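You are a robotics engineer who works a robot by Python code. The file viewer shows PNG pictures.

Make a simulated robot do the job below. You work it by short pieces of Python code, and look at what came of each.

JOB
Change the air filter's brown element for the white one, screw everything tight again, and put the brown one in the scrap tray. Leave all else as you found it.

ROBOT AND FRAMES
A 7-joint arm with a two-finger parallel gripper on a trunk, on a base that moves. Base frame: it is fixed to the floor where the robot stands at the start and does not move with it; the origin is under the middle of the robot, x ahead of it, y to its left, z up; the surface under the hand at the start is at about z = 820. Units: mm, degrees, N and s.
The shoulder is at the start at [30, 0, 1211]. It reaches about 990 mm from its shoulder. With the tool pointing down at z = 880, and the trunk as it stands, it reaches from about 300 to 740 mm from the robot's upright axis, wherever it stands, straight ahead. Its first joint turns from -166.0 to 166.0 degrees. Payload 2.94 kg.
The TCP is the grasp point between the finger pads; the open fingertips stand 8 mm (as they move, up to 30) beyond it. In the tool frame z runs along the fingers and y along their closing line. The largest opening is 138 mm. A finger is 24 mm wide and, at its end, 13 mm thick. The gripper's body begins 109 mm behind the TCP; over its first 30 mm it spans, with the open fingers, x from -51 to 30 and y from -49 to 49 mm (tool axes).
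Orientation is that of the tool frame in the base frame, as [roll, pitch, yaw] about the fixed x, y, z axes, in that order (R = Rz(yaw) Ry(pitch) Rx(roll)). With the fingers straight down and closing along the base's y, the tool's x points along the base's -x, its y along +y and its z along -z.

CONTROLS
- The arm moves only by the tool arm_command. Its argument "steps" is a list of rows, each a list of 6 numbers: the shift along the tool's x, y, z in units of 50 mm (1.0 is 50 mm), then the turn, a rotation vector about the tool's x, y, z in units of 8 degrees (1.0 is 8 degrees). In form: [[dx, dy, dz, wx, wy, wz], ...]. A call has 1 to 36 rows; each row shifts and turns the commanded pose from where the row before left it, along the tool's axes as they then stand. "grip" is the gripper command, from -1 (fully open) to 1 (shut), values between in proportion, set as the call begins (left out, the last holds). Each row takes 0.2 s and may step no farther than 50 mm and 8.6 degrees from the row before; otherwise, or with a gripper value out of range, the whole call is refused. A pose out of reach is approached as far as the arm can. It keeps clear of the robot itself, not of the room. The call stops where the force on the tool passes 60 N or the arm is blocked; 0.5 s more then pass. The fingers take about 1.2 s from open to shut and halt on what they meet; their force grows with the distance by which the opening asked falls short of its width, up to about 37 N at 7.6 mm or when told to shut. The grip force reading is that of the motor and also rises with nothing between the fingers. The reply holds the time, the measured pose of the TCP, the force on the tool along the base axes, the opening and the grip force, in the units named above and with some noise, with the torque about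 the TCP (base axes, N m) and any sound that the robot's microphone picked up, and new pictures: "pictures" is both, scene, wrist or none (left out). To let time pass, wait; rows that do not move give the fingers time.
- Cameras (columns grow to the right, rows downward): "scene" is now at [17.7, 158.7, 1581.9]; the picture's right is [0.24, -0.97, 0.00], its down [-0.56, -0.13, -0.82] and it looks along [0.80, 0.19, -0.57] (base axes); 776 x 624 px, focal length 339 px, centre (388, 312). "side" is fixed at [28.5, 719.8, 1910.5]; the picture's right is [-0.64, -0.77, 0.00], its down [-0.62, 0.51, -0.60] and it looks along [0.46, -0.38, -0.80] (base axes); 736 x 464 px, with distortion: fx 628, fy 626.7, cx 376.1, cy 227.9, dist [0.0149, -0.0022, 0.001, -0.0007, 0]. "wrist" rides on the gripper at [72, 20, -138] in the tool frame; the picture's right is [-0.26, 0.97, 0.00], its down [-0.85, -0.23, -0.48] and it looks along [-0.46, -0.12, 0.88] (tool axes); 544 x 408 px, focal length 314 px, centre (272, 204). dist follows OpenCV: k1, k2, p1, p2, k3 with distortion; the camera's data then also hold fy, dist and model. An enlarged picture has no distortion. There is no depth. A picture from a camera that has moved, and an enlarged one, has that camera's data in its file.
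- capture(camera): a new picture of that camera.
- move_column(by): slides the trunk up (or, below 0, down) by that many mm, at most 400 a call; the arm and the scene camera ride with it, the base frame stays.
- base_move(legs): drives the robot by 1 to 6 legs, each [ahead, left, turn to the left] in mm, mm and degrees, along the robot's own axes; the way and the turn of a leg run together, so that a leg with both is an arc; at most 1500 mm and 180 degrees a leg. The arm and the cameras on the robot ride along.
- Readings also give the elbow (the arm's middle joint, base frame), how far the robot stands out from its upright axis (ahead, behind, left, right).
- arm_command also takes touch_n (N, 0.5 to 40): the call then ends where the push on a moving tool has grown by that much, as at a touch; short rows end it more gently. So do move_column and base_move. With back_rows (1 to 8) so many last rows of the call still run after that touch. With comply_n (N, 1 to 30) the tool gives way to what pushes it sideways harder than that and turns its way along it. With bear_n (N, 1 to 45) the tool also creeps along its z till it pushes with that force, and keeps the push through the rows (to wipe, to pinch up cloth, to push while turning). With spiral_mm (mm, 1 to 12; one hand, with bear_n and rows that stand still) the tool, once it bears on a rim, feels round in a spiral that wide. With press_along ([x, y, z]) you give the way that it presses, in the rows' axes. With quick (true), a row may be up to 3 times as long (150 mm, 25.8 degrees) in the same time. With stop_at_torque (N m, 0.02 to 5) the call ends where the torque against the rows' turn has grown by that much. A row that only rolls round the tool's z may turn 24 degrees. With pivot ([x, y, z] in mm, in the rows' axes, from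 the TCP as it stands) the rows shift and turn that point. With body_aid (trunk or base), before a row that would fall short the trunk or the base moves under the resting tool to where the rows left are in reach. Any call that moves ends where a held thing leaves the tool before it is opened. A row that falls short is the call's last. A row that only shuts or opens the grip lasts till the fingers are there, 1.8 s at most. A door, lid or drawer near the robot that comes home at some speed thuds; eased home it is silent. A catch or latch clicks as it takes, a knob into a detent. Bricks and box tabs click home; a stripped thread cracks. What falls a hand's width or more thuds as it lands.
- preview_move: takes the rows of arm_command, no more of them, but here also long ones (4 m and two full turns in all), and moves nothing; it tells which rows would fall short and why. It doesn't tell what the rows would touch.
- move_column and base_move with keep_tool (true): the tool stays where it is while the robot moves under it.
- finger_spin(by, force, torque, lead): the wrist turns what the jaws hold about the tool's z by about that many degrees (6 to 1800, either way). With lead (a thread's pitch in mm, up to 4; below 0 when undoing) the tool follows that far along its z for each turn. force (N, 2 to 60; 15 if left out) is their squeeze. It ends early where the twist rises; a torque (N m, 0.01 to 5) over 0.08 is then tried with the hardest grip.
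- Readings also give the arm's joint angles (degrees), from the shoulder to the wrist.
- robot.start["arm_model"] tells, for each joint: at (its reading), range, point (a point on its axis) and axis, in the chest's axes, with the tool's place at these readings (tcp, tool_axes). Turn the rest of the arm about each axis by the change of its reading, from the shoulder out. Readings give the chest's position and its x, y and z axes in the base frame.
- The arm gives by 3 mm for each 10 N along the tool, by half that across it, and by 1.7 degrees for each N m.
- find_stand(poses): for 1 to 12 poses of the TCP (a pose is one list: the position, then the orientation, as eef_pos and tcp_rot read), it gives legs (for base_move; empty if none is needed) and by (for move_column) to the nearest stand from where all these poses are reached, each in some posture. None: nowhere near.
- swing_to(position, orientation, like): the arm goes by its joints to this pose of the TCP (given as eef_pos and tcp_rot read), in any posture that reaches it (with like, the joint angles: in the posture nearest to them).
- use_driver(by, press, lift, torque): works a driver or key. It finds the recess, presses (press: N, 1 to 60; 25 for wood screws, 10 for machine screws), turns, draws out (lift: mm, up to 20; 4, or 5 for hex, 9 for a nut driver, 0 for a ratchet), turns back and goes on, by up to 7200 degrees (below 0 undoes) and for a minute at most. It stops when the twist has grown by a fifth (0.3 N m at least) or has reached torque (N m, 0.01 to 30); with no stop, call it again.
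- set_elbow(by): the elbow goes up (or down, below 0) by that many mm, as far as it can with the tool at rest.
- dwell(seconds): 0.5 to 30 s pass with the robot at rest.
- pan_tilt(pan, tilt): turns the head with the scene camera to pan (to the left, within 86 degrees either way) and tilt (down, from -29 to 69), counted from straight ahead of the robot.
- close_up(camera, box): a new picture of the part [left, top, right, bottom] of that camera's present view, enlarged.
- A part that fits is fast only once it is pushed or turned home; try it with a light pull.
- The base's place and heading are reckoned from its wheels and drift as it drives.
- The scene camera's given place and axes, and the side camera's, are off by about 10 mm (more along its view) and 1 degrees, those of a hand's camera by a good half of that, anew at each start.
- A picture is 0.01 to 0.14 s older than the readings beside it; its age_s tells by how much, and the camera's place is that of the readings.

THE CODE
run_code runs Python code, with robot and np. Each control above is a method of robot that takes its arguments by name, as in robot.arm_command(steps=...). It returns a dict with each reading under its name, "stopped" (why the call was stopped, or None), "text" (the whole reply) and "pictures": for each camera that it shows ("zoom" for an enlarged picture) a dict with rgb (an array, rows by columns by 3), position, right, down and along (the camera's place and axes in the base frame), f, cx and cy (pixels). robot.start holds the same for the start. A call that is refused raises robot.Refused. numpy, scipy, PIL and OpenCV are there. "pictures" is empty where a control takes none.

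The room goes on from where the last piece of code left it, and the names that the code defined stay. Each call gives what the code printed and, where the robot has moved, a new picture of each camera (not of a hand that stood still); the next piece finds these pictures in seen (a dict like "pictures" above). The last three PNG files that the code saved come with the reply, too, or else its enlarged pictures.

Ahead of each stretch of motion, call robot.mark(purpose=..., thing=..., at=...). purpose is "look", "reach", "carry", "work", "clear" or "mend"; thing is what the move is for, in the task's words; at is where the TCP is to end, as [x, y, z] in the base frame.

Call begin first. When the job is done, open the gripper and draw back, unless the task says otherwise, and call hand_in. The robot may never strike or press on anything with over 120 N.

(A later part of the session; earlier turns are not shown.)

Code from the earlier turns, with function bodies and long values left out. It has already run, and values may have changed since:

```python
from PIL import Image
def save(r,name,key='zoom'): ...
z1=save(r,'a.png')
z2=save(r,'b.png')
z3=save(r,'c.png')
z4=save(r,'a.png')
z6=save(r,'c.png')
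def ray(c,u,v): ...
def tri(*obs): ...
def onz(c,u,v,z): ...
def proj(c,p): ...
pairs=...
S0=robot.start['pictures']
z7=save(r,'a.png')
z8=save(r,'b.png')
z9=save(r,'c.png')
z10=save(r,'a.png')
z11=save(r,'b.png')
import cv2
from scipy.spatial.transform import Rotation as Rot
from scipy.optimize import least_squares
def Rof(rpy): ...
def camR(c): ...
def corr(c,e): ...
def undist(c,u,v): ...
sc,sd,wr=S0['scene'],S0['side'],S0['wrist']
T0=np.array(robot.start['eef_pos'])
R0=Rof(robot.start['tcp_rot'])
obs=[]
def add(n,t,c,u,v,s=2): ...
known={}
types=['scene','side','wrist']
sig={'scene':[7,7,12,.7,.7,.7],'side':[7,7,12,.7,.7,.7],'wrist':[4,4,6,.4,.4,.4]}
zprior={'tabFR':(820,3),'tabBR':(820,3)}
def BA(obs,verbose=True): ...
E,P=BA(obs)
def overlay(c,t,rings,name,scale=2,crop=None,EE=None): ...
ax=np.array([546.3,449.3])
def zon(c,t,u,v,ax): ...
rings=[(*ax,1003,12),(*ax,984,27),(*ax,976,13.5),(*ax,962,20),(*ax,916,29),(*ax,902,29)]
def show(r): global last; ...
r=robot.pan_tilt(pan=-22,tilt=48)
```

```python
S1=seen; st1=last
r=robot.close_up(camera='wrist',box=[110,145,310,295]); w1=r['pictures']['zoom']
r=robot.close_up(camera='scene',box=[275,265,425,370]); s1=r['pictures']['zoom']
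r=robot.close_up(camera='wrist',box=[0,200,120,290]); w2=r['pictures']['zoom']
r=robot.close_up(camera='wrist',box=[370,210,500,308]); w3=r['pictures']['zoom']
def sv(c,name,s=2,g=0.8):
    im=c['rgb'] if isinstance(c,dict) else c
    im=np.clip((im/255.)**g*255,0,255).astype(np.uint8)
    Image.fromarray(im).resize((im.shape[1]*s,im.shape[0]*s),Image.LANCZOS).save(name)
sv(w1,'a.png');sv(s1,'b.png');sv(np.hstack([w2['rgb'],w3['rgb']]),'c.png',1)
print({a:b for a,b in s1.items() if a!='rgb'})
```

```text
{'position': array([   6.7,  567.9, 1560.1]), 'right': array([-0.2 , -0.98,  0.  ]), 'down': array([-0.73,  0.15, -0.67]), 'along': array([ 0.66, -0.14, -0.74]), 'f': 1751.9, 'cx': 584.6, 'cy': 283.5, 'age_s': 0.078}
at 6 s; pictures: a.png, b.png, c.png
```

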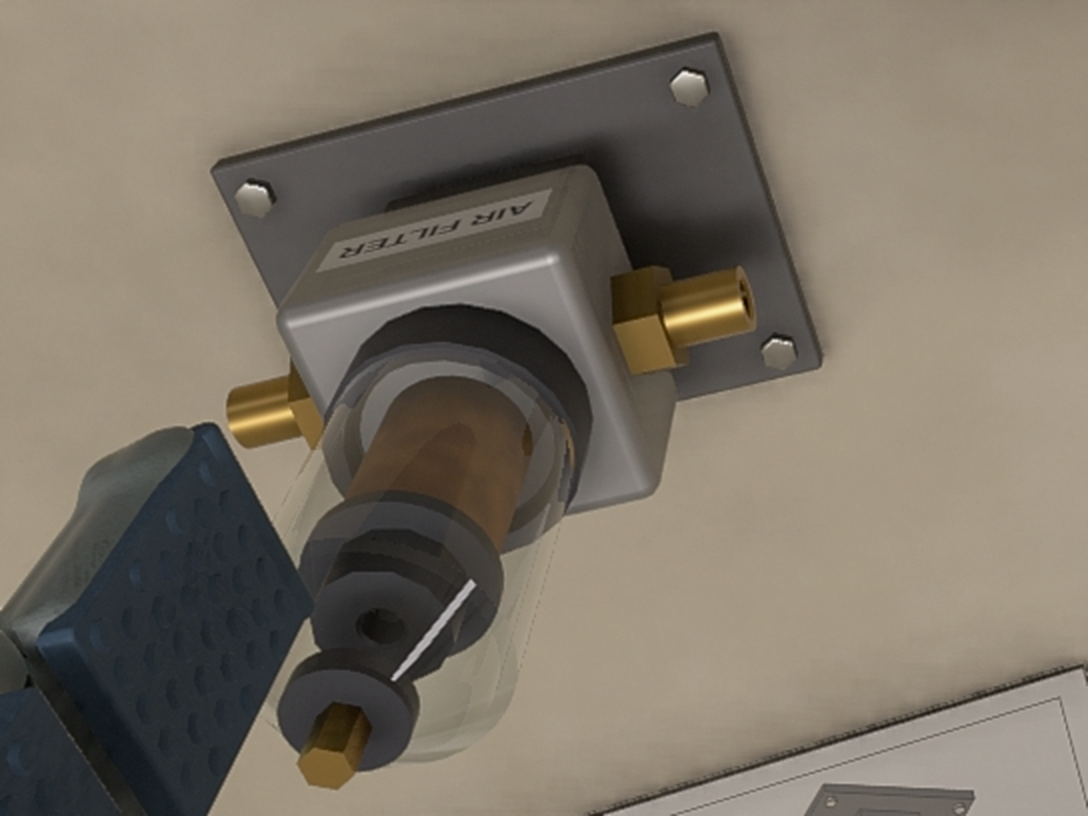

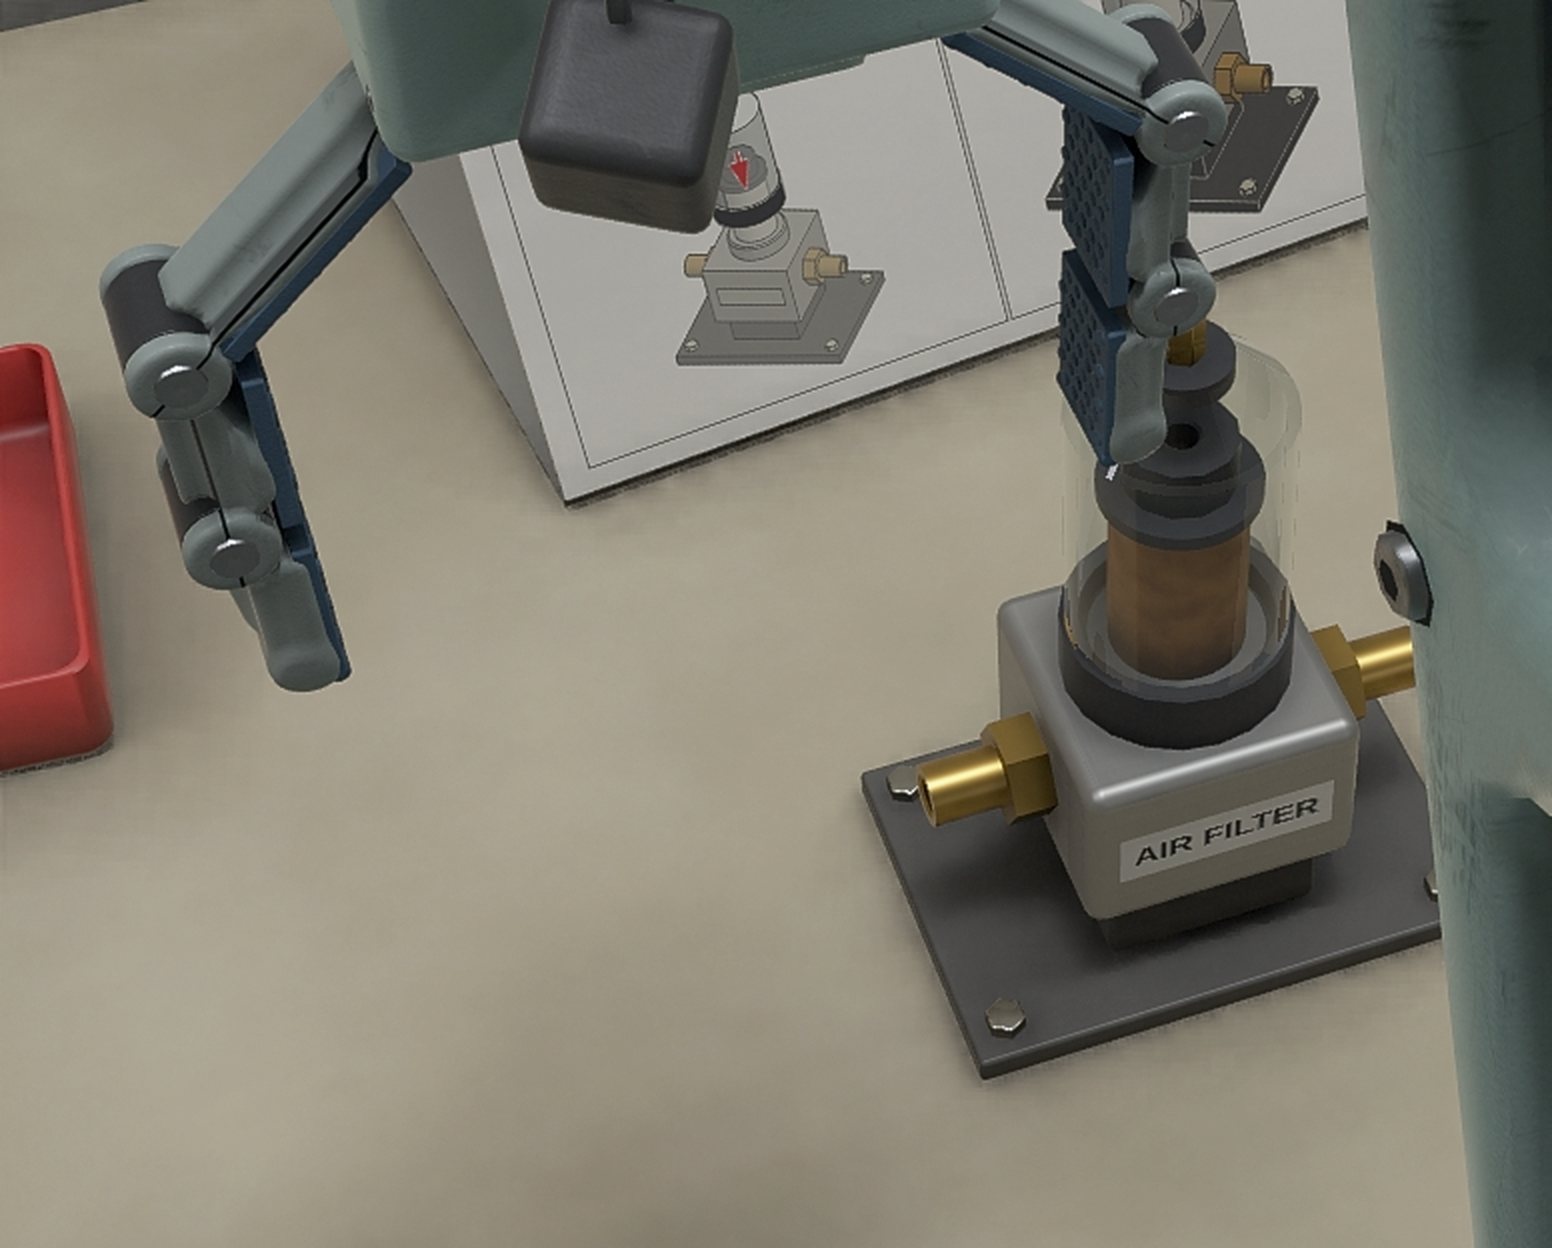

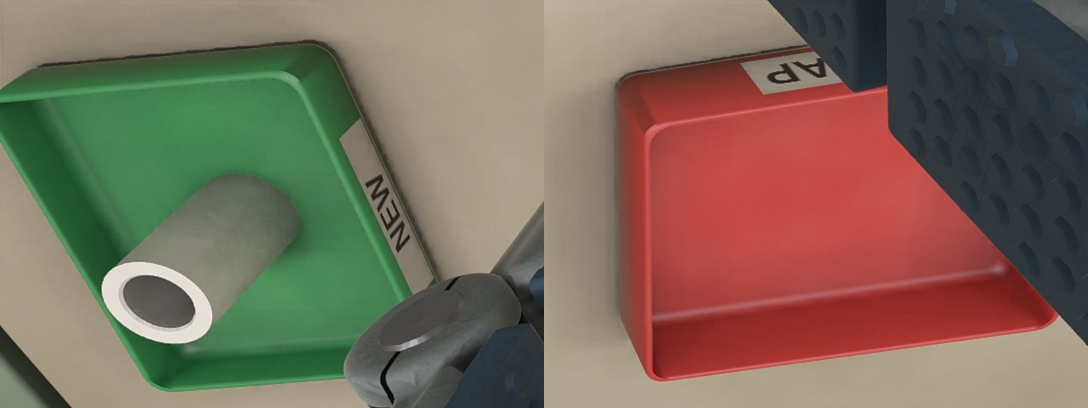

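```python
def pose(r): return (np.array(r['eef_pos'],float),Rof(r['tcp_rot']))
OB=[dict(n=('T:'+o[0] if o[0] in known else o[0]),t=o[1],c=o[2],u=o[3],v=o[4],s=o[5],ep=0,tp=(T0,R0),tep=0) for o in obs]
def A(n,t,c,u,v,s=1.5,k=1,st=None):
    u,v=undist(c,u/k,v/k); OB.append(dict(n=n,t=t,c=c,u=u,v=v,s=s,ep=0 if t=='side' else 1,tp=pose(st or last),tep=1))
for n,u,v in [('bolt FL',689,89),('bolt FR',252,201),('bolt BL',779,352),('brass top',327,765),('nut hole',381,625),('plate FL top',718,38),('plate FR top',211,170),('plate BL top',820,368),('cardBL',1082,668)]: A(n,'wrist',w1,u,v,1.0 if 'bolt' in n or 'brass' in n else 1.5,2)
for n,u,v in [('bolt FL',1005,1014),('bolt BL',905,779),('nut hole',1183,436),('plate FL top',983,1068),('plate BL top',862,774),('cardBL',566,500),('T:t+-',1103,464),('T:t--',1058,380),('T:t++',351,674),('T:j+',237,556),('T:j-',1180,303),('T:k+',183,385),('T:k-',1187,130)]: A(n,'scene',s1,u,v,1.5,2)
A('white top','wrist',w2,158,302,1.5);A('green FL','wrist',w2,291,77,4);A('green BR','wrist',w2,160,388,4)
A('red FR','wrist',w3,650-544,129,4);A('red BR','wrist',w3,652-544,377,4)
for n,t,c,u,v in [('nut hole','scene',z2,352,185),('bolt BL','side',z3,227,299),('T:j+','scene',z10,70,372),('T:j-','scene',z10,629,481),('T:k+','scene',z10,88,285),('T:k-','scene',z10,683,395)]:
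    OB.append(dict(n=n,t=t,c=c,u=u,v=v,s=2,ep=0,tp=(T0,R0),tep=0))
OB.append(dict(n='T:j+',t='wrist',c=z9,u=472,v=71,s=2,ep=0,tp=(T0,R0),tep=0))
TP0={'T:t++':(11,69,8),'T:t-+':(-11,69,8),'T:t+-':(11,-69,8),'T:t--':(-11,-69,8),'T:j+':(14,80,-22),'T:j-':(14,-80,-22),'T:k+':(14,80,-60),'T:k-':(14,-80,-60)}
axis_pts=['brass top','nut hole']
def Gapply(c,g):
    R=Rot.from_rotvec(np.radians(g[3:6])).as_matrix(); d=dict(c); o=np.array([0,0,0.])
    d['position']=R@c['position']+g[:3]
    for k in('right','down','along'): d[k]=R@c[k]
    return d
def BA2(verbose=True):
    names=sorted({o['n'] for o in OB}); idx={n:i for i,n in enumerate(names)}
    P0=[]
    for n in names:
        if n in TP0: P0.append(TP0[n])
        elif n in P: P0.append(P[n])
        else: P0.append(tri(*[(o['c'],o['u'],o['v']) for o in OB if o['n']==n])[0])
    def res(x):
        EE={t:x[6*i:6*i+6] for i,t in enumerate(types)};g=x[18:24];Q=x[24:].reshape(-1,3);r=[];cache={}
        Rg=Rot.from_rotvec(np.radians(g[3:6])).as_matrix()
        for o in OB:
            c=o['c']
            if id(c) not in cache:
                cc=corr(c,EE[o['t']]); cache[id(c)]=Gapply(cc,g) if o['ep']==0 else cc
            p=Q[idx[o['n']]]
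            if o['n'].startswith('T:'):
                p=o['tp'][0]+o['tp'][1]@p
                if o['tep']==0: p=Rg@p+g[:3]
            r+=list((proj(cache[id(c)],p)-[o['u'],o['v']])/o['s'])
        for t in types: r+=list(EE[t]/sig[t])
        r+=list(g/[15,15,1,.05,.05,1.5])
        for n,p in TP0.items():
            if n[2]=='t': r+=list((Q[idx[n]]-p)/1.0)
        for a,b in [('T:j+','T:j-'),('T:k+','T:k-'),('T:t++','T:t+-'),('T:t-+','T:t--')]: r+=list((Q[idx[a]]-Q[idx[b]]*[1,-1,1])/0.2)
        for a,b in [('T:t++','T:t-+'),('T:t+-','T:t--')]: r+=list((Q[idx[a]]-Q[idx[b]]*[-1,1,1])/0.2)
        for n,(z,s) in zprior.items(): r.append((Q[idx[n]][2]-z)/5)
        for a,b in (['tabFR','tabBR'],['bolt FL','bolt FR'],['bolt FL','bolt BL'],['cardBL','cardBR'],['cardTL','cardTR'],['plate FL top','plate FR top'],['plate FL top','plate BL top']):
            r.append((Q[idx[a]][2]-Q[idx[b]][2])/0.3)
        for n in axis_pts[1:]: r+=list((Q[idx[n]][:2]-Q[idx[axis_pts[0]]][:2])/0.3)
        r+=list(((Q[idx['bolt FR']]+Q[idx['bolt BL']])[:2]/2-Q[idx['nut hole']][:2])/0.3)
        return np.array(r)
    s=least_squares(res,np.r_[np.concatenate([E[t] for t in types]),np.zeros(6),np.ravel(P0)],loss='soft_l1')
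    EE={t:s.x[6*i:6*i+6] for i,t in enumerate(types)};Q=dict(zip(names,s.x[24:].reshape(-1,3)))
    sd_=np.sqrt(np.diag(np.linalg.pinv(s.jac.T@s.jac)))
    if verbose:
        print(EE,s.x[18:24])
        for n in names: print(n,Q[n],sd_[24+3*idx[n]:27+3*idx[n]],[np.round(s.fun[2*i:2*i+2],1).tolist() for i,o in enumerate(OB) if o['n']==n])
    return EE,Q,s.x[18:24]
E,P,G=BA2()
```

```text
{'scene': array([ 5.46,  9.16, -4.03, -0.14,  0.27, -0.57]), 'side': array([-4.3 , -7.22, -2.91, -0.38,  0.37, -0.11]), 'wrist': array([-2.82, -8.86, -3.8 ,  0.07, -0.17,  0.49])} [-4.66 -3.66 -0.06 -0.01  0.    0.01]
T:j+ [ 13.01  82.51 -28.73] [0.94 0.39 1.28] [[0.3, 0.2], [-0.0, 0.7], [0.2, 0.4]]
T:j- [ 12.99 -82.51 -28.74] [0.96 0.41 1.28] [[-0.8, 0.4], [0.9, 0.1]]
T:k+ [ 13.4   83.47 -69.16] [1.57 0.4  1.66] [[0.1, -0.2], [-0.3, 0.6]]
T:k- [ 13.41 -83.47 -69.14] [1.57 0.43 1.66] [[0.0, -0.4], [-0.2, 0.1]]
T:t++ [11.52 69.16  7.94] [0.27 0.29 0.51] [[-1.0, -0.4], [-0.6, 0.1], [0.7, -0.4]]
T:t+- [ 11.55 -69.13   7.97] [0.26 0.3  0.51] [[0.0, 0.0], [-0.3, -0.5], [-0.6, -0.9], [0.2, -0.2]]
T:t-+ [-11.54  69.11   7.95] [0.27 0.3  0.51] [[0.7, -0.9]]
T:t-- [-11.54 -69.12   7.96] [0.26 0.3  0.51] [[0.1, -0.3], [-0.3, -0.1], [0.1, 0.0], [0.3, -0.2]]
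bolt BL [573.77 511.15 828.76] [1.78 0.82 2.18] [[-0.1, 0.7], [0.1, 0.3], [0.2, 0.4]]
bolt FL [494.76 497.87 828.77] [1.47 0.77 2.17] [[-0.0, -0.5], [-0.0, -0.2], [-0.0, -0.1], [0.0, 0.4]]
bolt FR [514.54 378.94 828.78] [1.58 1.15 2.17] [[0.6, -0.3], [0.2, -0.3], [0.4, -0.4]]
boltS [ 626.67 -243.59  830.17] [3.94 3.66 4.96] [[0.2, -0.3], [0.0, 0.4]]
brass top [ 544.29  445.08 1015.37] [1.6  0.89 1.61] [[-0.8, 0.6], [-0.2, -0.2], [-0.6, -0.1]]
cardBL [699.34 590.75 821.22] [3.04 1.14 3.29] [[0.5, -0.4], [0.7, 1.7], [0.1, 0.1], [-0.1, -0.1]]
cardBR [816.2  188.51 821.22] [3.67 2.37 3.29] [[-0.2, -0.0], [0.0, 0.0], [-0.2, 0.0]]
cardTL [ 842.58  632.38 1082.05] [3.92 2.07 2.96] [[0.4, -0.2], [-0.1, 0.5]]
cardTR [ 959.23  229.51 1082.04] [4.65 2.76 2.97] [[-0.2, -0.1], [0.2, -0.1]]
green BL [676.17 233.4  839.55] [3.93 2.21 4.81] [[0.1, -0.2], [0.0, 0.2]]
green BR [678.38 128.39 838.19] [2.34 2.09 2.31] [[-0.3, 0.1], [0.1, -0.1], [-0.1, 0.3], [0.0, -0.1]]
green FL [552.71 232.41 839.43] [2.21 2.   2.85] [[0.2, -0.3], [-0.1, 0.3], [-0.0, -0.1]]
green FR [553.19 127.53 838.33] [2.83 1.88 3.49] [[-0.4, 0.1], [0.3, 0.2], [-0.1, 0.5]]
nut hole [544.19 445.01 976.95] [1.6  0.88 1.76] [[0.3, 0.0], [-1.1, -0.2], [0.3, 0.1]]
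plate BL top [582.71 521.59 822.91] [2.09 0.98 2.3 ] [[0.2, -0.1], [0.2, -0.1]]
plate FL top [484.2  505.47 822.91] [1.58 0.86 2.28] [[-0.3, 0.1], [-0.5, 0.3], [-1.1, 0.3], [-0.1, 0.0]]
plate FR top [507.23 367.86 822.91] [1.72 1.25 2.27] [[-0.2, 0.5], [-0.2, -1.3], [0.1, -0.1]]
red BL [743.13 885.38 851.19] [5.1  3.43 5.55] [[-0.2, 0.3], [-0.1, -0.3]]
red BR [756.53 730.69 853.4 ] [4.93 2.44 4.88] [[0.0, 0.3], [0.0, -0.1], [0.1, 0.1]]
red FL [619.01 872.75 852.66] [4.1  3.09 5.04] [[-0.1, 0.1], [-0.0, -0.1]]
red FR [635.65 719.74 849.91] [4.05 2.33 5.07] [[-0.3, -0.1], [-0.3, -0.2], [-0.3, -0.2]]
tabBR [1042.69  124.28  821.01] [6.74 3.82 2.9 ] [[0.3, 0.8], [-1.1, -1.7], [0.0, -0.6]]
tabFR [439.97  24.54 821.  ] [2.63 2.14 2.9 ] [[0.1, -0.5], [1.6, 0.7], [0.3, 0.3]]
white top [615.24 180.1  871.4 ] [1.71 1.6  1.58] [[0.3, -0.3], [0.2, 0.2], [0.1, -0.2], [0.1, 0.1]]
at 6 s; pictures: none, as the robot has not moved
```

```python
def Rdown(yaw): return Rof([180,0,yaw])
def gcmd(w): return float(np.clip(1-2*w/138.,-1,1))
def round_path(pts,rad):
    pts=[np.array(p,float) for p in pts]; out=[pts[0]]
    for i in range(1,len(pts)-1):
        a,b,c=pts[i-1],pts[i],pts[i+1]; la,lc=np.linalg.norm(b-a),np.linalg.norm(c-b)
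        ra=min(rad,la*(0.95 if i==1 else .5)); rc=min(rad,lc*(0.95 if i==len(pts)-2 else .5))
        p0=b+(a-b)/la*ra;p2=b+(c-b)/lc*rc
        for t in np.linspace(0,1,16): out.append((1-t)**2*p0+2*t*(1-t)*b+t*t*p2)
    out.append(pts[-1]); return np.array(out)
def plan(wps,R1=None,step=40,rad=40,start=None,nmin=1,rstep=7.5):
    p0,Ra=start or pose(last); R1=Ra if R1 is None else R1
    path=round_path([p0]+list(wps),rad); s=np.r_[0,np.cumsum(np.linalg.norm(np.diff(path,axis=0),axis=1))]
    rv=Rot.from_matrix(Ra.T@R1).as_rotvec(); ang=np.degrees(np.linalg.norm(rv))
    n=nmin
    while True:
        v=np.array([min(1,(i+1)/2.5,(n-i)/3.) for i in range(n)]); v/=v.sum()
        if v.max()*s[-1]<=step and v.max()*ang<=rstep: break
        n+=1
    rows=[];pp,Rp=p0,Ra
    for f in np.cumsum(v):
        p=np.array([np.interp(f*s[-1],s,path[:,k]) for k in range(3)]); R=Ra@Rot.from_rotvec(rv*f).as_matrix()
        rows.append([float(x) for x in np.r_[Rp.T@(p-pp)/50,np.degrees(Rot.from_matrix(Rp.T@R).as_rotvec())/8]]); pp,Rp=p,R
    return rows
def brief(r):
    global last
    last=r
    skip=('elbow','trunk travel','robot x','stands out','chest axes','head pan')
    print(' | '.join(l for l in r['text'].split('\n') if not l.startswith(skip)))
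    return r
Z=[0.]*6
def go(wps,yaw=None,step=40,rad=40,still=0,nmin=1,**kw):
    rows=plan(wps,None if yaw is None else Rdown(yaw),step,rad,nmin=nmin)+[Z]*still
    return brief(robot.arm_command(steps=rows,**kw))
def zoom(cam,box): return robot.close_up(camera=cam,box=[int(b) for b in box])['pictures']['zoom']
ax=np.array([544.2,445.0])
robot.mark(purpose='reach',thing='air filter bowl',at=[*ax,975])
r=go([[*ax,1055]],yaw=180,grip=gcmd(85),still=2,pictures='both')
st2=r
w4=zoom('wrist',[170,90,400,262]); sv(w4,'a.png')
s2=zoom('scene',[335,255,445,365]); sv(s2,'b.png')
```

```text
time: 7.6 | eef_pos: [545.2, 446.2, 1055.8] | tcp_rot: [-179.8, -0.1, -179.8] | contact_force: [-0.5, 0.8, 0.2] | mean force: [-0.02, -0.29, 0.31] | wrist_torque: [0.01, 0.0, 0.02] | gripper_width: 85.3 | grasp_force: 0.1 | joint angles: [2.0, 28.1, -14.6, 100.5, 8.2, 52.5, -9.9] | joints allow a turn about the tool's z of: [220.0, -220.0] | chest position: [21.9, 466.7, 1210.1]
at 8 s; pictures: scene, wrist, side, a.png, b.png
```

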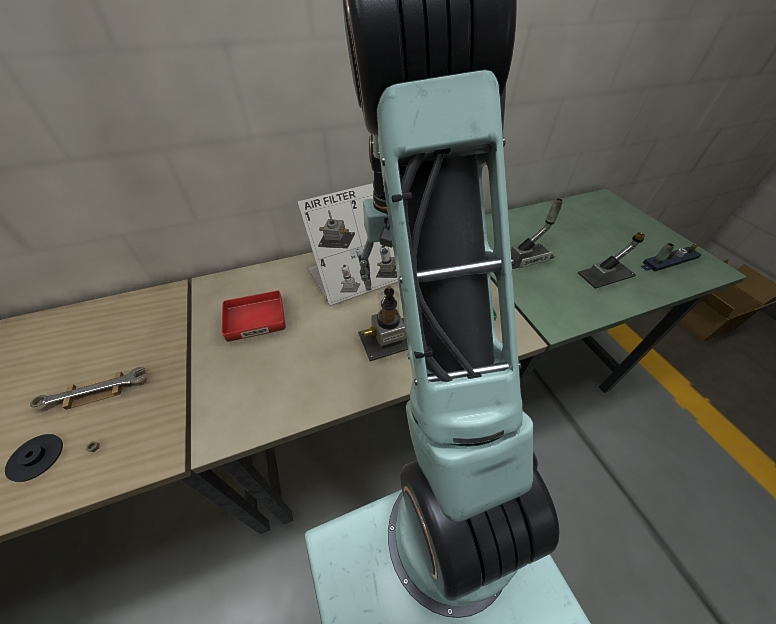

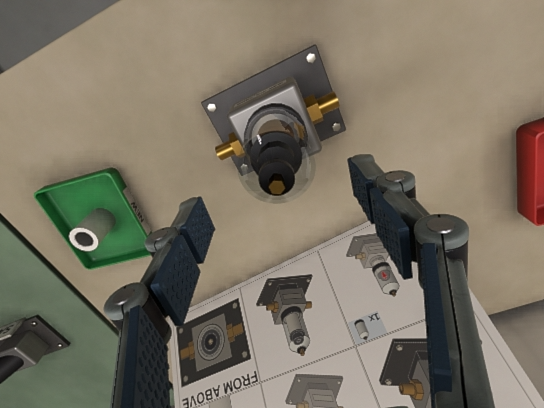

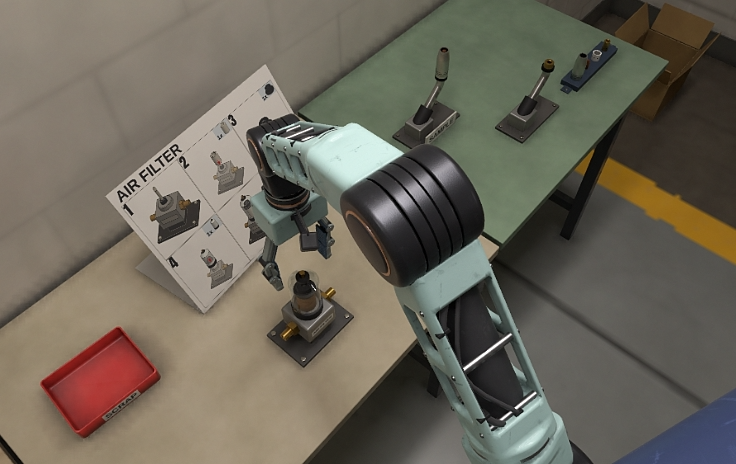

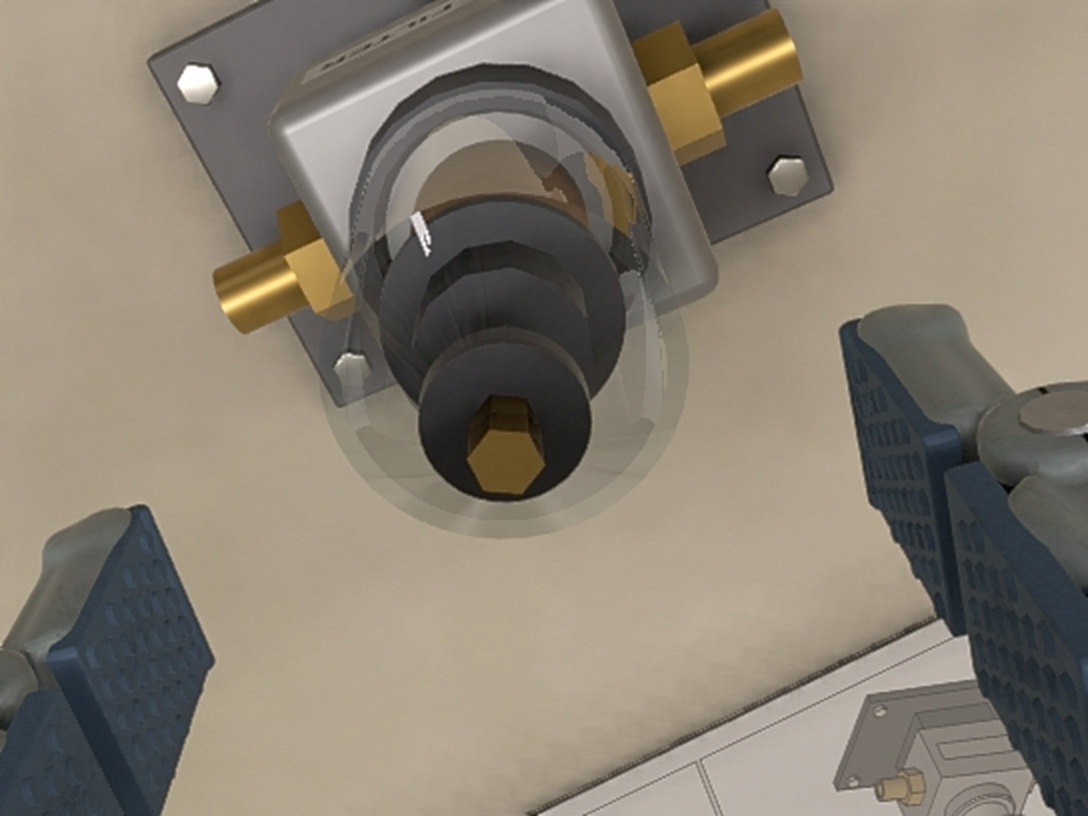

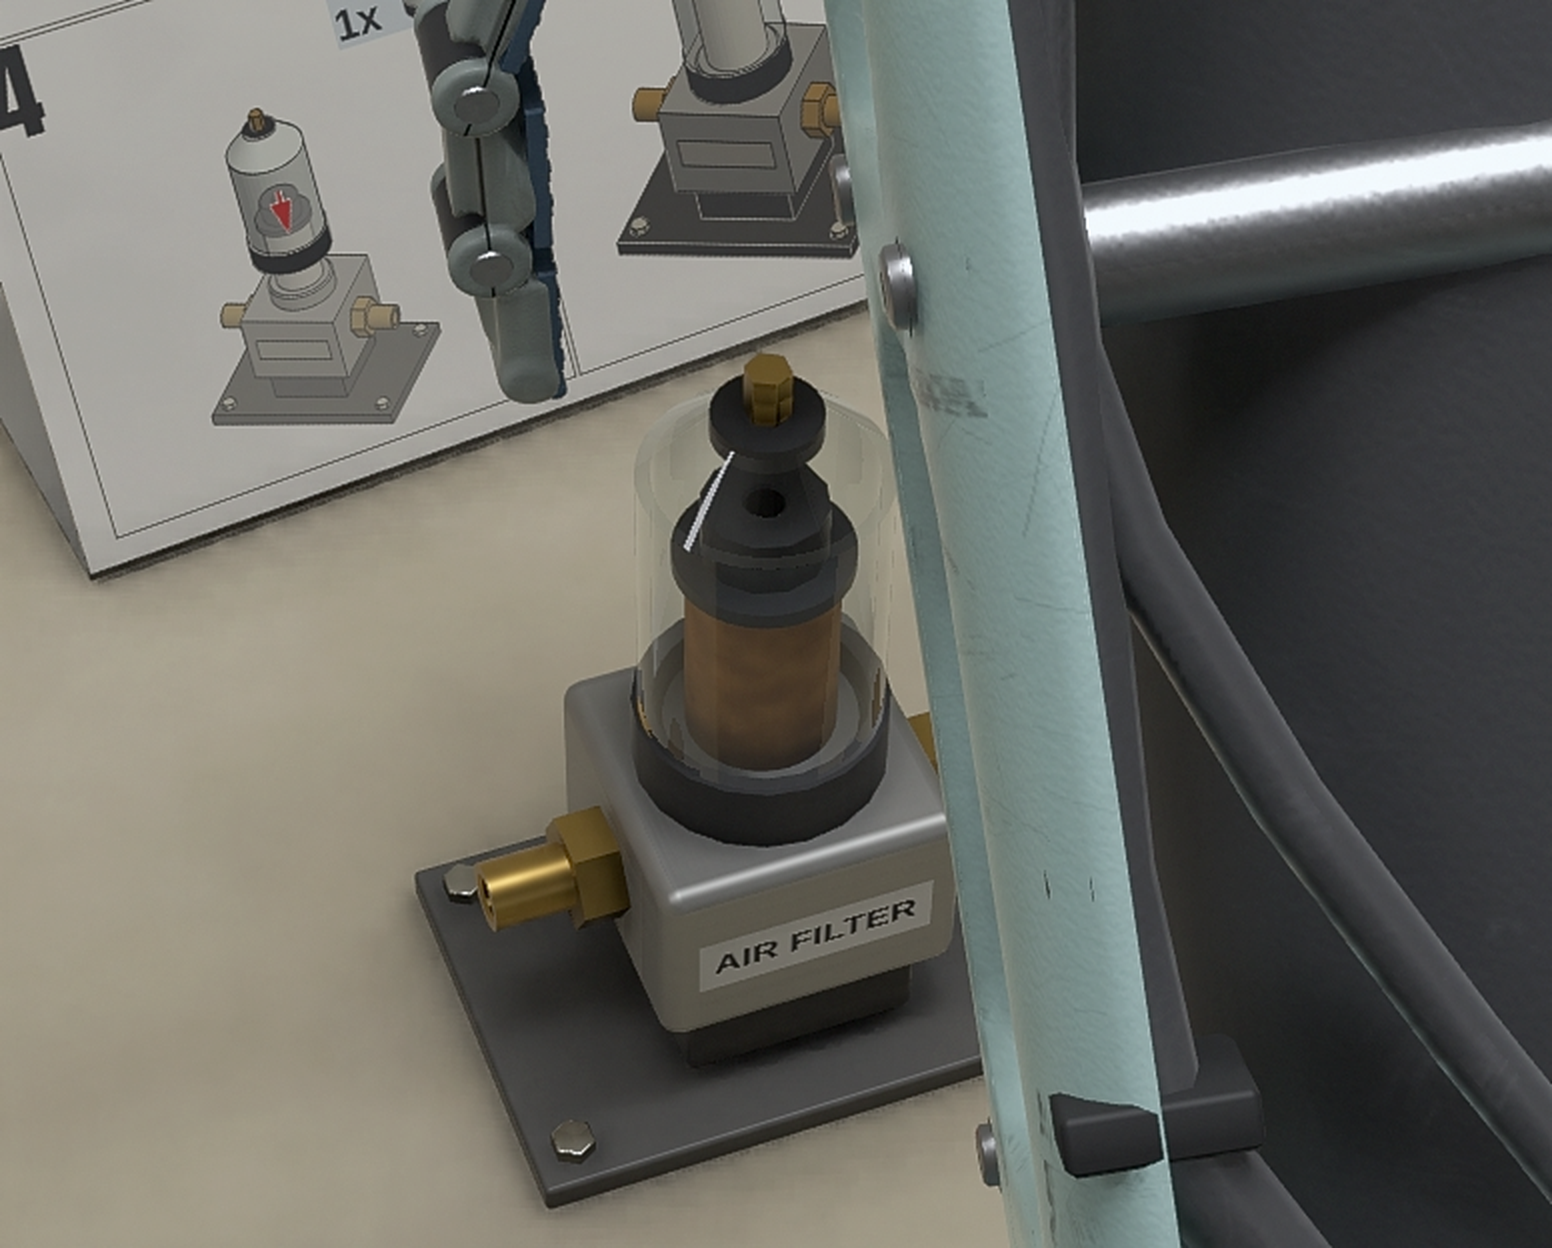

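```python
for i in range(4):
    r=robot.capture(camera='wrist'); c=r['pictures']['wrist']; print(c['position'],c['along']*100,list(r.keys()))
for n,u,v in [('bolt FR',198,84),('bolt BL',787,177),('brass top',506,460),('plate FR top',149,64),('plate BL top',833,189),('T:u+-',148,507),('T:u--',215,662),('T:u++',839,324),('T:u-+',869,500),('T:m+',1060,413)]: A(n,'wrist',w4,u,v,1.0 if 'bolt' in n or 'brass' in n else 1.5,2)
for n,u,v in [('brass top',768,369),('nut hole',766,502),('bolt FL',573,1137),('T:u++',566,395),('T:m+',491,270)]: A(n,'scene',s2,u,v,1.5,2)
TP0.update({'T:u++':(11.5,42.6,24),'T:u-+':(-11.5,42.6,24),'T:u+-':(11.5,-42.6,24),'T:u--':(-11.5,-42.6,24),'T:m+':(13,56,-12)})
w5=zoom('wrist',[20,165,160,270]); sv(w5,'a.png')
d2=zoom('side',[245,215,355,325]); sv(d2,'b.png')
w6=zoom('wrist',[190,35,360,162]); sv(w6,'c.png')
cw=corr(w4,E['wrist'])
for n in ['bolt FR','bolt BL','brass top']: print(n,proj(cw,P[n])*2)
```

```text
[ 472.2  466.5 1193.6] [ 45.85 -12.75 -87.95] ['stopped', 'text', 'taken', 'pictures']
[ 472.2  466.5 1193.6] [ 45.85 -12.75 -87.95] ['stopped', 'text', 'taken', 'pictures']
[ 472.2  466.5 1193.6] [ 45.85 -12.75 -87.95] ['stopped', 'text', 'taken', 'pictures']
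[ 472.2  466.5 1193.6] [ 45.85 -12.75 -87.95] ['stopped', 'text', 'taken', 'pictures']
bolt FR [194.81  88.81]
bolt BL [785.34 179.63]
brass top [499.22 467.57]
at 8 s; pictures: a.png, b.png, c.png
```

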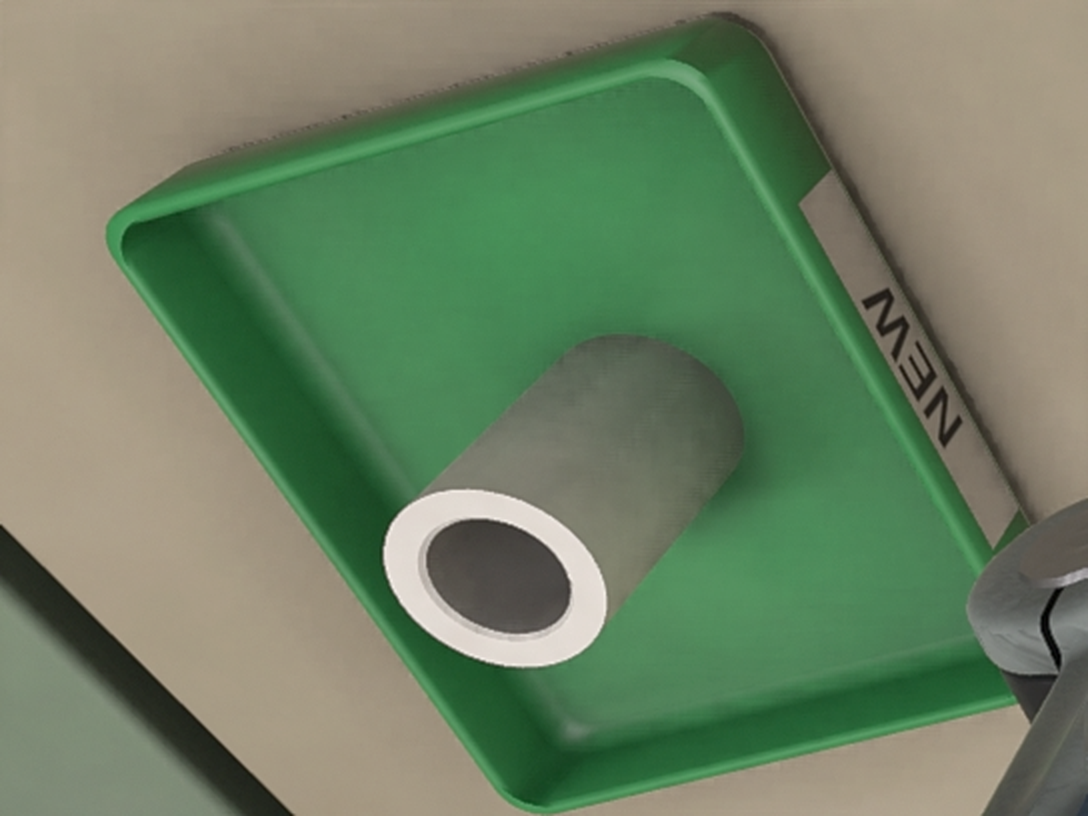

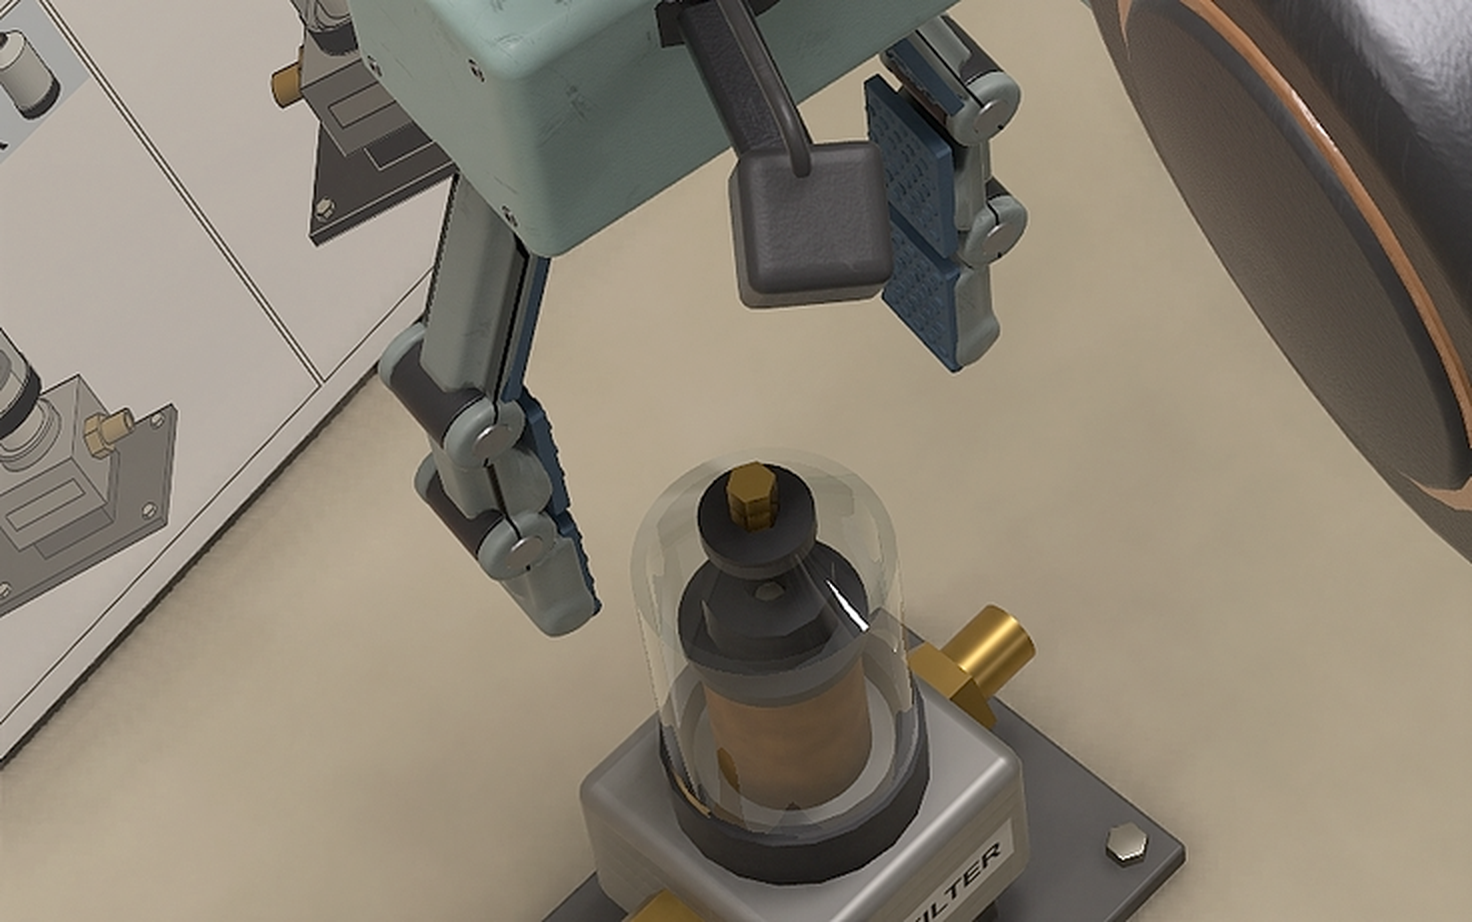

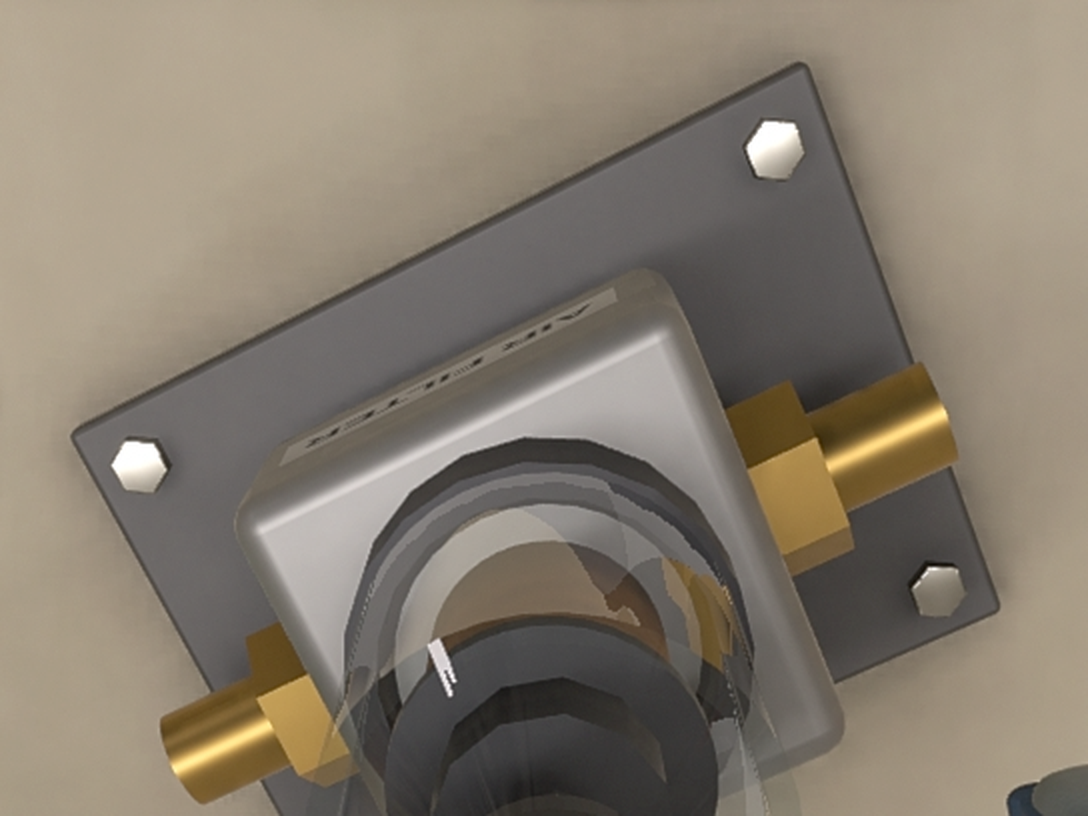

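```python
import inspect
A('white top','wrist',w5,497,577,1.5,2)
A('bolt FL','wrist',w6,774,150,1.5,2);A('plate FL top','wrist',w6,806,65,2,2)
for n,u,v in [('T:u+-',952,371),('T:u--',882,297),('T:u++',602,606),('T:m+',526,549),('brass top',752,483)]: A(n,'side',d2,u,v,1.5,2)
sym_y=[('T:j+','T:j-'),('T:k+','T:k-'),('T:t++','T:t+-'),('T:t-+','T:t--'),('T:u++','T:u+-'),('T:u-+','T:u--')]
sym_x=[('T:t++','T:t-+'),('T:t+-','T:t--'),('T:u++','T:u-+'),('T:u+-','T:u--')]
def BA2(verbose=True,only=None):
    names=sorted({o['n'] for o in OB}); idx={n:i for i,n in enumerate(names)}
    P0=[]
    for n in names:
        if n in P: P0.append(P[n])
        elif n in TP0: P0.append(TP0[n])
        else: P0.append(tri(*[(corr(o['c'],E[o['t']]),o['u'],o['v']) for o in OB if o['n']==n])[0])
    def res(x):
        EE={t:x[6*i:6*i+6] for i,t in enumerate(types)};g=x[18:24];Q=x[24:].reshape(-1,3);r=[];cache={}
        Rg=Rot.from_rotvec(np.radians(g[3:6])).as_matrix()
        for o in OB:
            c=o['c']
            if id(c) not in cache:
                cc=corr(c,EE[o['t']]); cache[id(c)]=Gapply(cc,g) if o['ep']==0 else cc
            p=Q[idx[o['n']]]
            if o['n'].startswith('T:'):
                p=o['tp'][0]+o['tp'][1]@p
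                if o['tep']==0: p=Rg@p+g[:3]
            r+=list((proj(cache[id(c)],p)-[o['u'],o['v']])/o['s'])
        for t in types: r+=list(EE[t]/sig[t])
        r+=list(g/[15,15,1,.05,.05,1.5])
        for n,p in TP0.items():
            if n[2]=='t': r+=list((Q[idx[n]]-p)/1.0)
        r.append((Q[idx['T:u++']][1]-42.65)/0.5)
        for a,b in sym_y: r+=list((Q[idx[a]]-Q[idx[b]]*[1,-1,1])/0.2)
        for a,b in sym_x: r+=list((Q[idx[a]]-Q[idx[b]]*[-1,1,1])/0.2)
        for n,(z,s) in zprior.items(): r.append((Q[idx[n]][2]-z)/5)
        for a,b in (['tabFR','tabBR'],['bolt FL','bolt FR'],['bolt FL','bolt BL'],['cardBL','cardBR'],['cardTL','cardTR'],['plate FL top','plate FR top'],['plate FL top','plate BL top']):
            r.append((Q[idx[a]][2]-Q[idx[b]][2])/0.3)
        for n in axis_pts[1:]: r+=list((Q[idx[n]][:2]-Q[idx[axis_pts[0]]][:2])/0.3)
        r+=list(((Q[idx['bolt FR']]+Q[idx['bolt BL']])[:2]/2-Q[idx['nut hole']][:2])/0.3)
        return np.array(r)
    s=least_squares(res,np.r_[np.concatenate([E[t] for t in types]),G,np.ravel(P0)],loss='soft_l1',max_nfev=25)
    EE={t:s.x[6*i:6*i+6] for i,t in enumerate(types)};Q=dict(zip(names,s.x[24:].reshape(-1,3)))
    sd_=np.sqrt(np.diag(np.linalg.pinv(s.jac.T@s.jac)))
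    if verbose:
        print(EE,s.x[18:24])
        for n in names:
            if only is None or any(k in n for k in only): print(n,Q[n],sd_[24+3*idx[n]:27+3*idx[n]],[np.round(s.fun[2*i:2*i+2],1).tolist() for i,o in enumerate(OB) if o['n']==n])
    return EE,Q,s.x[18:24]
E,P,G=BA2(only=['T:','bolt','brass','nut','white','plate'])
def C(c,t):
    cc=corr(c,E[t]); return Gapply(cc,G) if t=='side' else cc
```

```text
{'scene': array([ 6.  ,  8.02, -3.63, -0.26,  0.18, -0.6 ]), 'side': array([-2.4 , -9.05, -2.46, -0.5 ,  0.28, -0.22]), 'wrist': array([-3.21, -7.82, -2.43,  0.25, -0.04,  0.48])} [-4.64 -1.87 -0.38 -0.01  0.01 -0.11]
T:j+ [ 11.24  82.77 -26.91] [0.85 0.4  1.2 ] [[0.5, 0.3], [-0.1, 0.6], [0.2, 0.5]]
T:j- [ 11.21 -82.77 -26.93] [0.87 0.42 1.2 ] [[-0.7, 0.4], [0.7, 0.4]]
T:k+ [ 11.59  83.73 -67.6 ] [1.52 0.41 1.65] [[0.2, -0.2], [-0.4, 0.5]]
T:k- [ 11.6  -83.73 -67.59] [1.51 0.44 1.65] [[0.1, -0.6], [-0.3, 0.3]]
T:m+ [14.12 56.31 -8.51] [0.82 0.34 1.29] [[-0.1, 0.1], [-0.5, -0.0], [0.4, 0.1]]
T:t++ [11.42 68.78  7.88] [0.3  0.3  0.51] [[-0.6, -1.4], [0.2, 0.2], [2.2, -1.0]]
T:t+- [ 11.44 -68.71   7.9 ] [0.29 0.3  0.51] [[-0.3, -0.7], [-0.1, -0.3], [-0.4, -0.8], [0.4, -0.5]]
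T:t-+ [-11.46  68.7    7.88] [0.31 0.32 0.51] [[0.9, -1.8]]
T:t-- [-11.47 -68.68   7.88] [0.29 0.31 0.51] [[-0.3, -0.9], [-0.1, 0.1], [0.4, 0.1], [0.7, -0.3]]
T:u++ [11.94 43.3  29.63] [0.26 0.26 0.88] [[-0.4, 1.5], [-1.3, 0.7], [-0.5, 0.4]]
T:u+- [ 11.92 -43.35  29.63] [0.25 0.27 0.88] [[0.5, -0.2], [0.0, -0.1]]
T:u-+ [-11.89  43.34  29.65] [0.27 0.28 0.88] [[-0.0, 0.9]]
T:u-- [-11.9  -43.37  29.64] [0.25 0.28 0.88] [[0.4, -0.3], [-0.1, -0.3]]
bolt BL [573.4  511.95 828.68] [0.78 0.46 1.34] [[-0.1, 0.7], [0.4, 0.0], [0.5, 0.3], [0.2, -0.1]]
bolt FL [494.51 498.79 828.71] [0.71 0.43 1.32] [[0.3, -0.4], [0.2, -0.2], [0.2, -0.5], [0.1, 0.2], [0.1, 0.1], [0.1, 0.2]]
bolt FR [514.25 380.32 828.72] [0.67 0.49 1.34] [[0.5, -0.4], [0.1, -0.2], [0.5, -0.7], [-0.4, 0.4]]
boltS [ 627.24 -242.67  828.15] [3.3  2.95 4.4 ] [[0.2, -0.2], [0.0, 0.3]]
brass top [ 543.98  446.09 1015.36] [0.63 0.29 1.07] [[-0.9, 0.7], [0.0, 0.0], [-0.6, -0.0], [-0.2, -0.1], [-0.7, 0.1], [-0.0, -0.7]]
nut hole [543.86 446.02 976.94] [0.65 0.34 1.11] [[0.3, -0.1], [-1.2, -0.4], [0.2, 0.2], [-0.6, -0.1]]
plate BL top [581.6  522.84 823.09] [1.11 0.65 1.45] [[0.6, -0.7], [0.1, 0.1], [-0.3, 0.7]]
plate FL top [483.88 506.64 823.06] [0.79 0.54 1.43] [[-0.4, 0.1], [-0.4, 0.4], [-0.6, -0.0], [-0.4, -0.2], [-0.5, 0.1]]
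plate FR top [507.15 369.28 823.03] [0.8  0.63 1.44] [[-0.3, 0.1], [-0.4, -1.4], [0.2, -0.1], [-0.4, -0.3]]
white top [615.73 181.3  869.86] [0.82 0.82 1.34] [[0.6, -0.1], [-0.2, 0.4], [0.1, -0.7], [-0.2, 0.3], [0.2, 0.0]]
at 8 s; pictures: none, as the robot has not moved
```

```python
ax=np.array([543.9,446.05])
r=go([[*ax,975]],yaw=180,step=25,still=2)
st3=r
w7=zoom('wrist',[150,100,410,330]); sv(w7,'a.png')
d3=zoom('side',[245,235,355,345]); sv(d3,'b.png')
print(proj(C(w7,'wrist'),P['brass top'])*2)
for n in ['T:u++','T:m+']: print(n,proj(C(d3,'side'),pose(r)[0]+pose(r)[1]@P[n])*2)
```

```text
time: 9.3 | eef_pos: [545.3, 446.3, 974.4] | tcp_rot: [179.9, 0.1, 179.7] | contact_force: [0.0, 0.6, 0.3] | mean force: [0.55, -0.14, -0.27] | wrist_torque: [0.0, 0.01, 0.01] | gripper_width: 85.3 | grasp_force: 0.0 | joint angles: [3.9, 36.0, -12.4, 103.1, 11.0, 42.2, -11.6] | joints allow a turn about the tool's z of: [220.0, -220.0] | chest position: [22.0, 466.6, 1210.1]
[544.48 602.11]
T:u++ [640.54 638.85]
T:m+ [573.96 590.92]
at 9 s; pictures: scene, wrist, side, a.png, b.png
```

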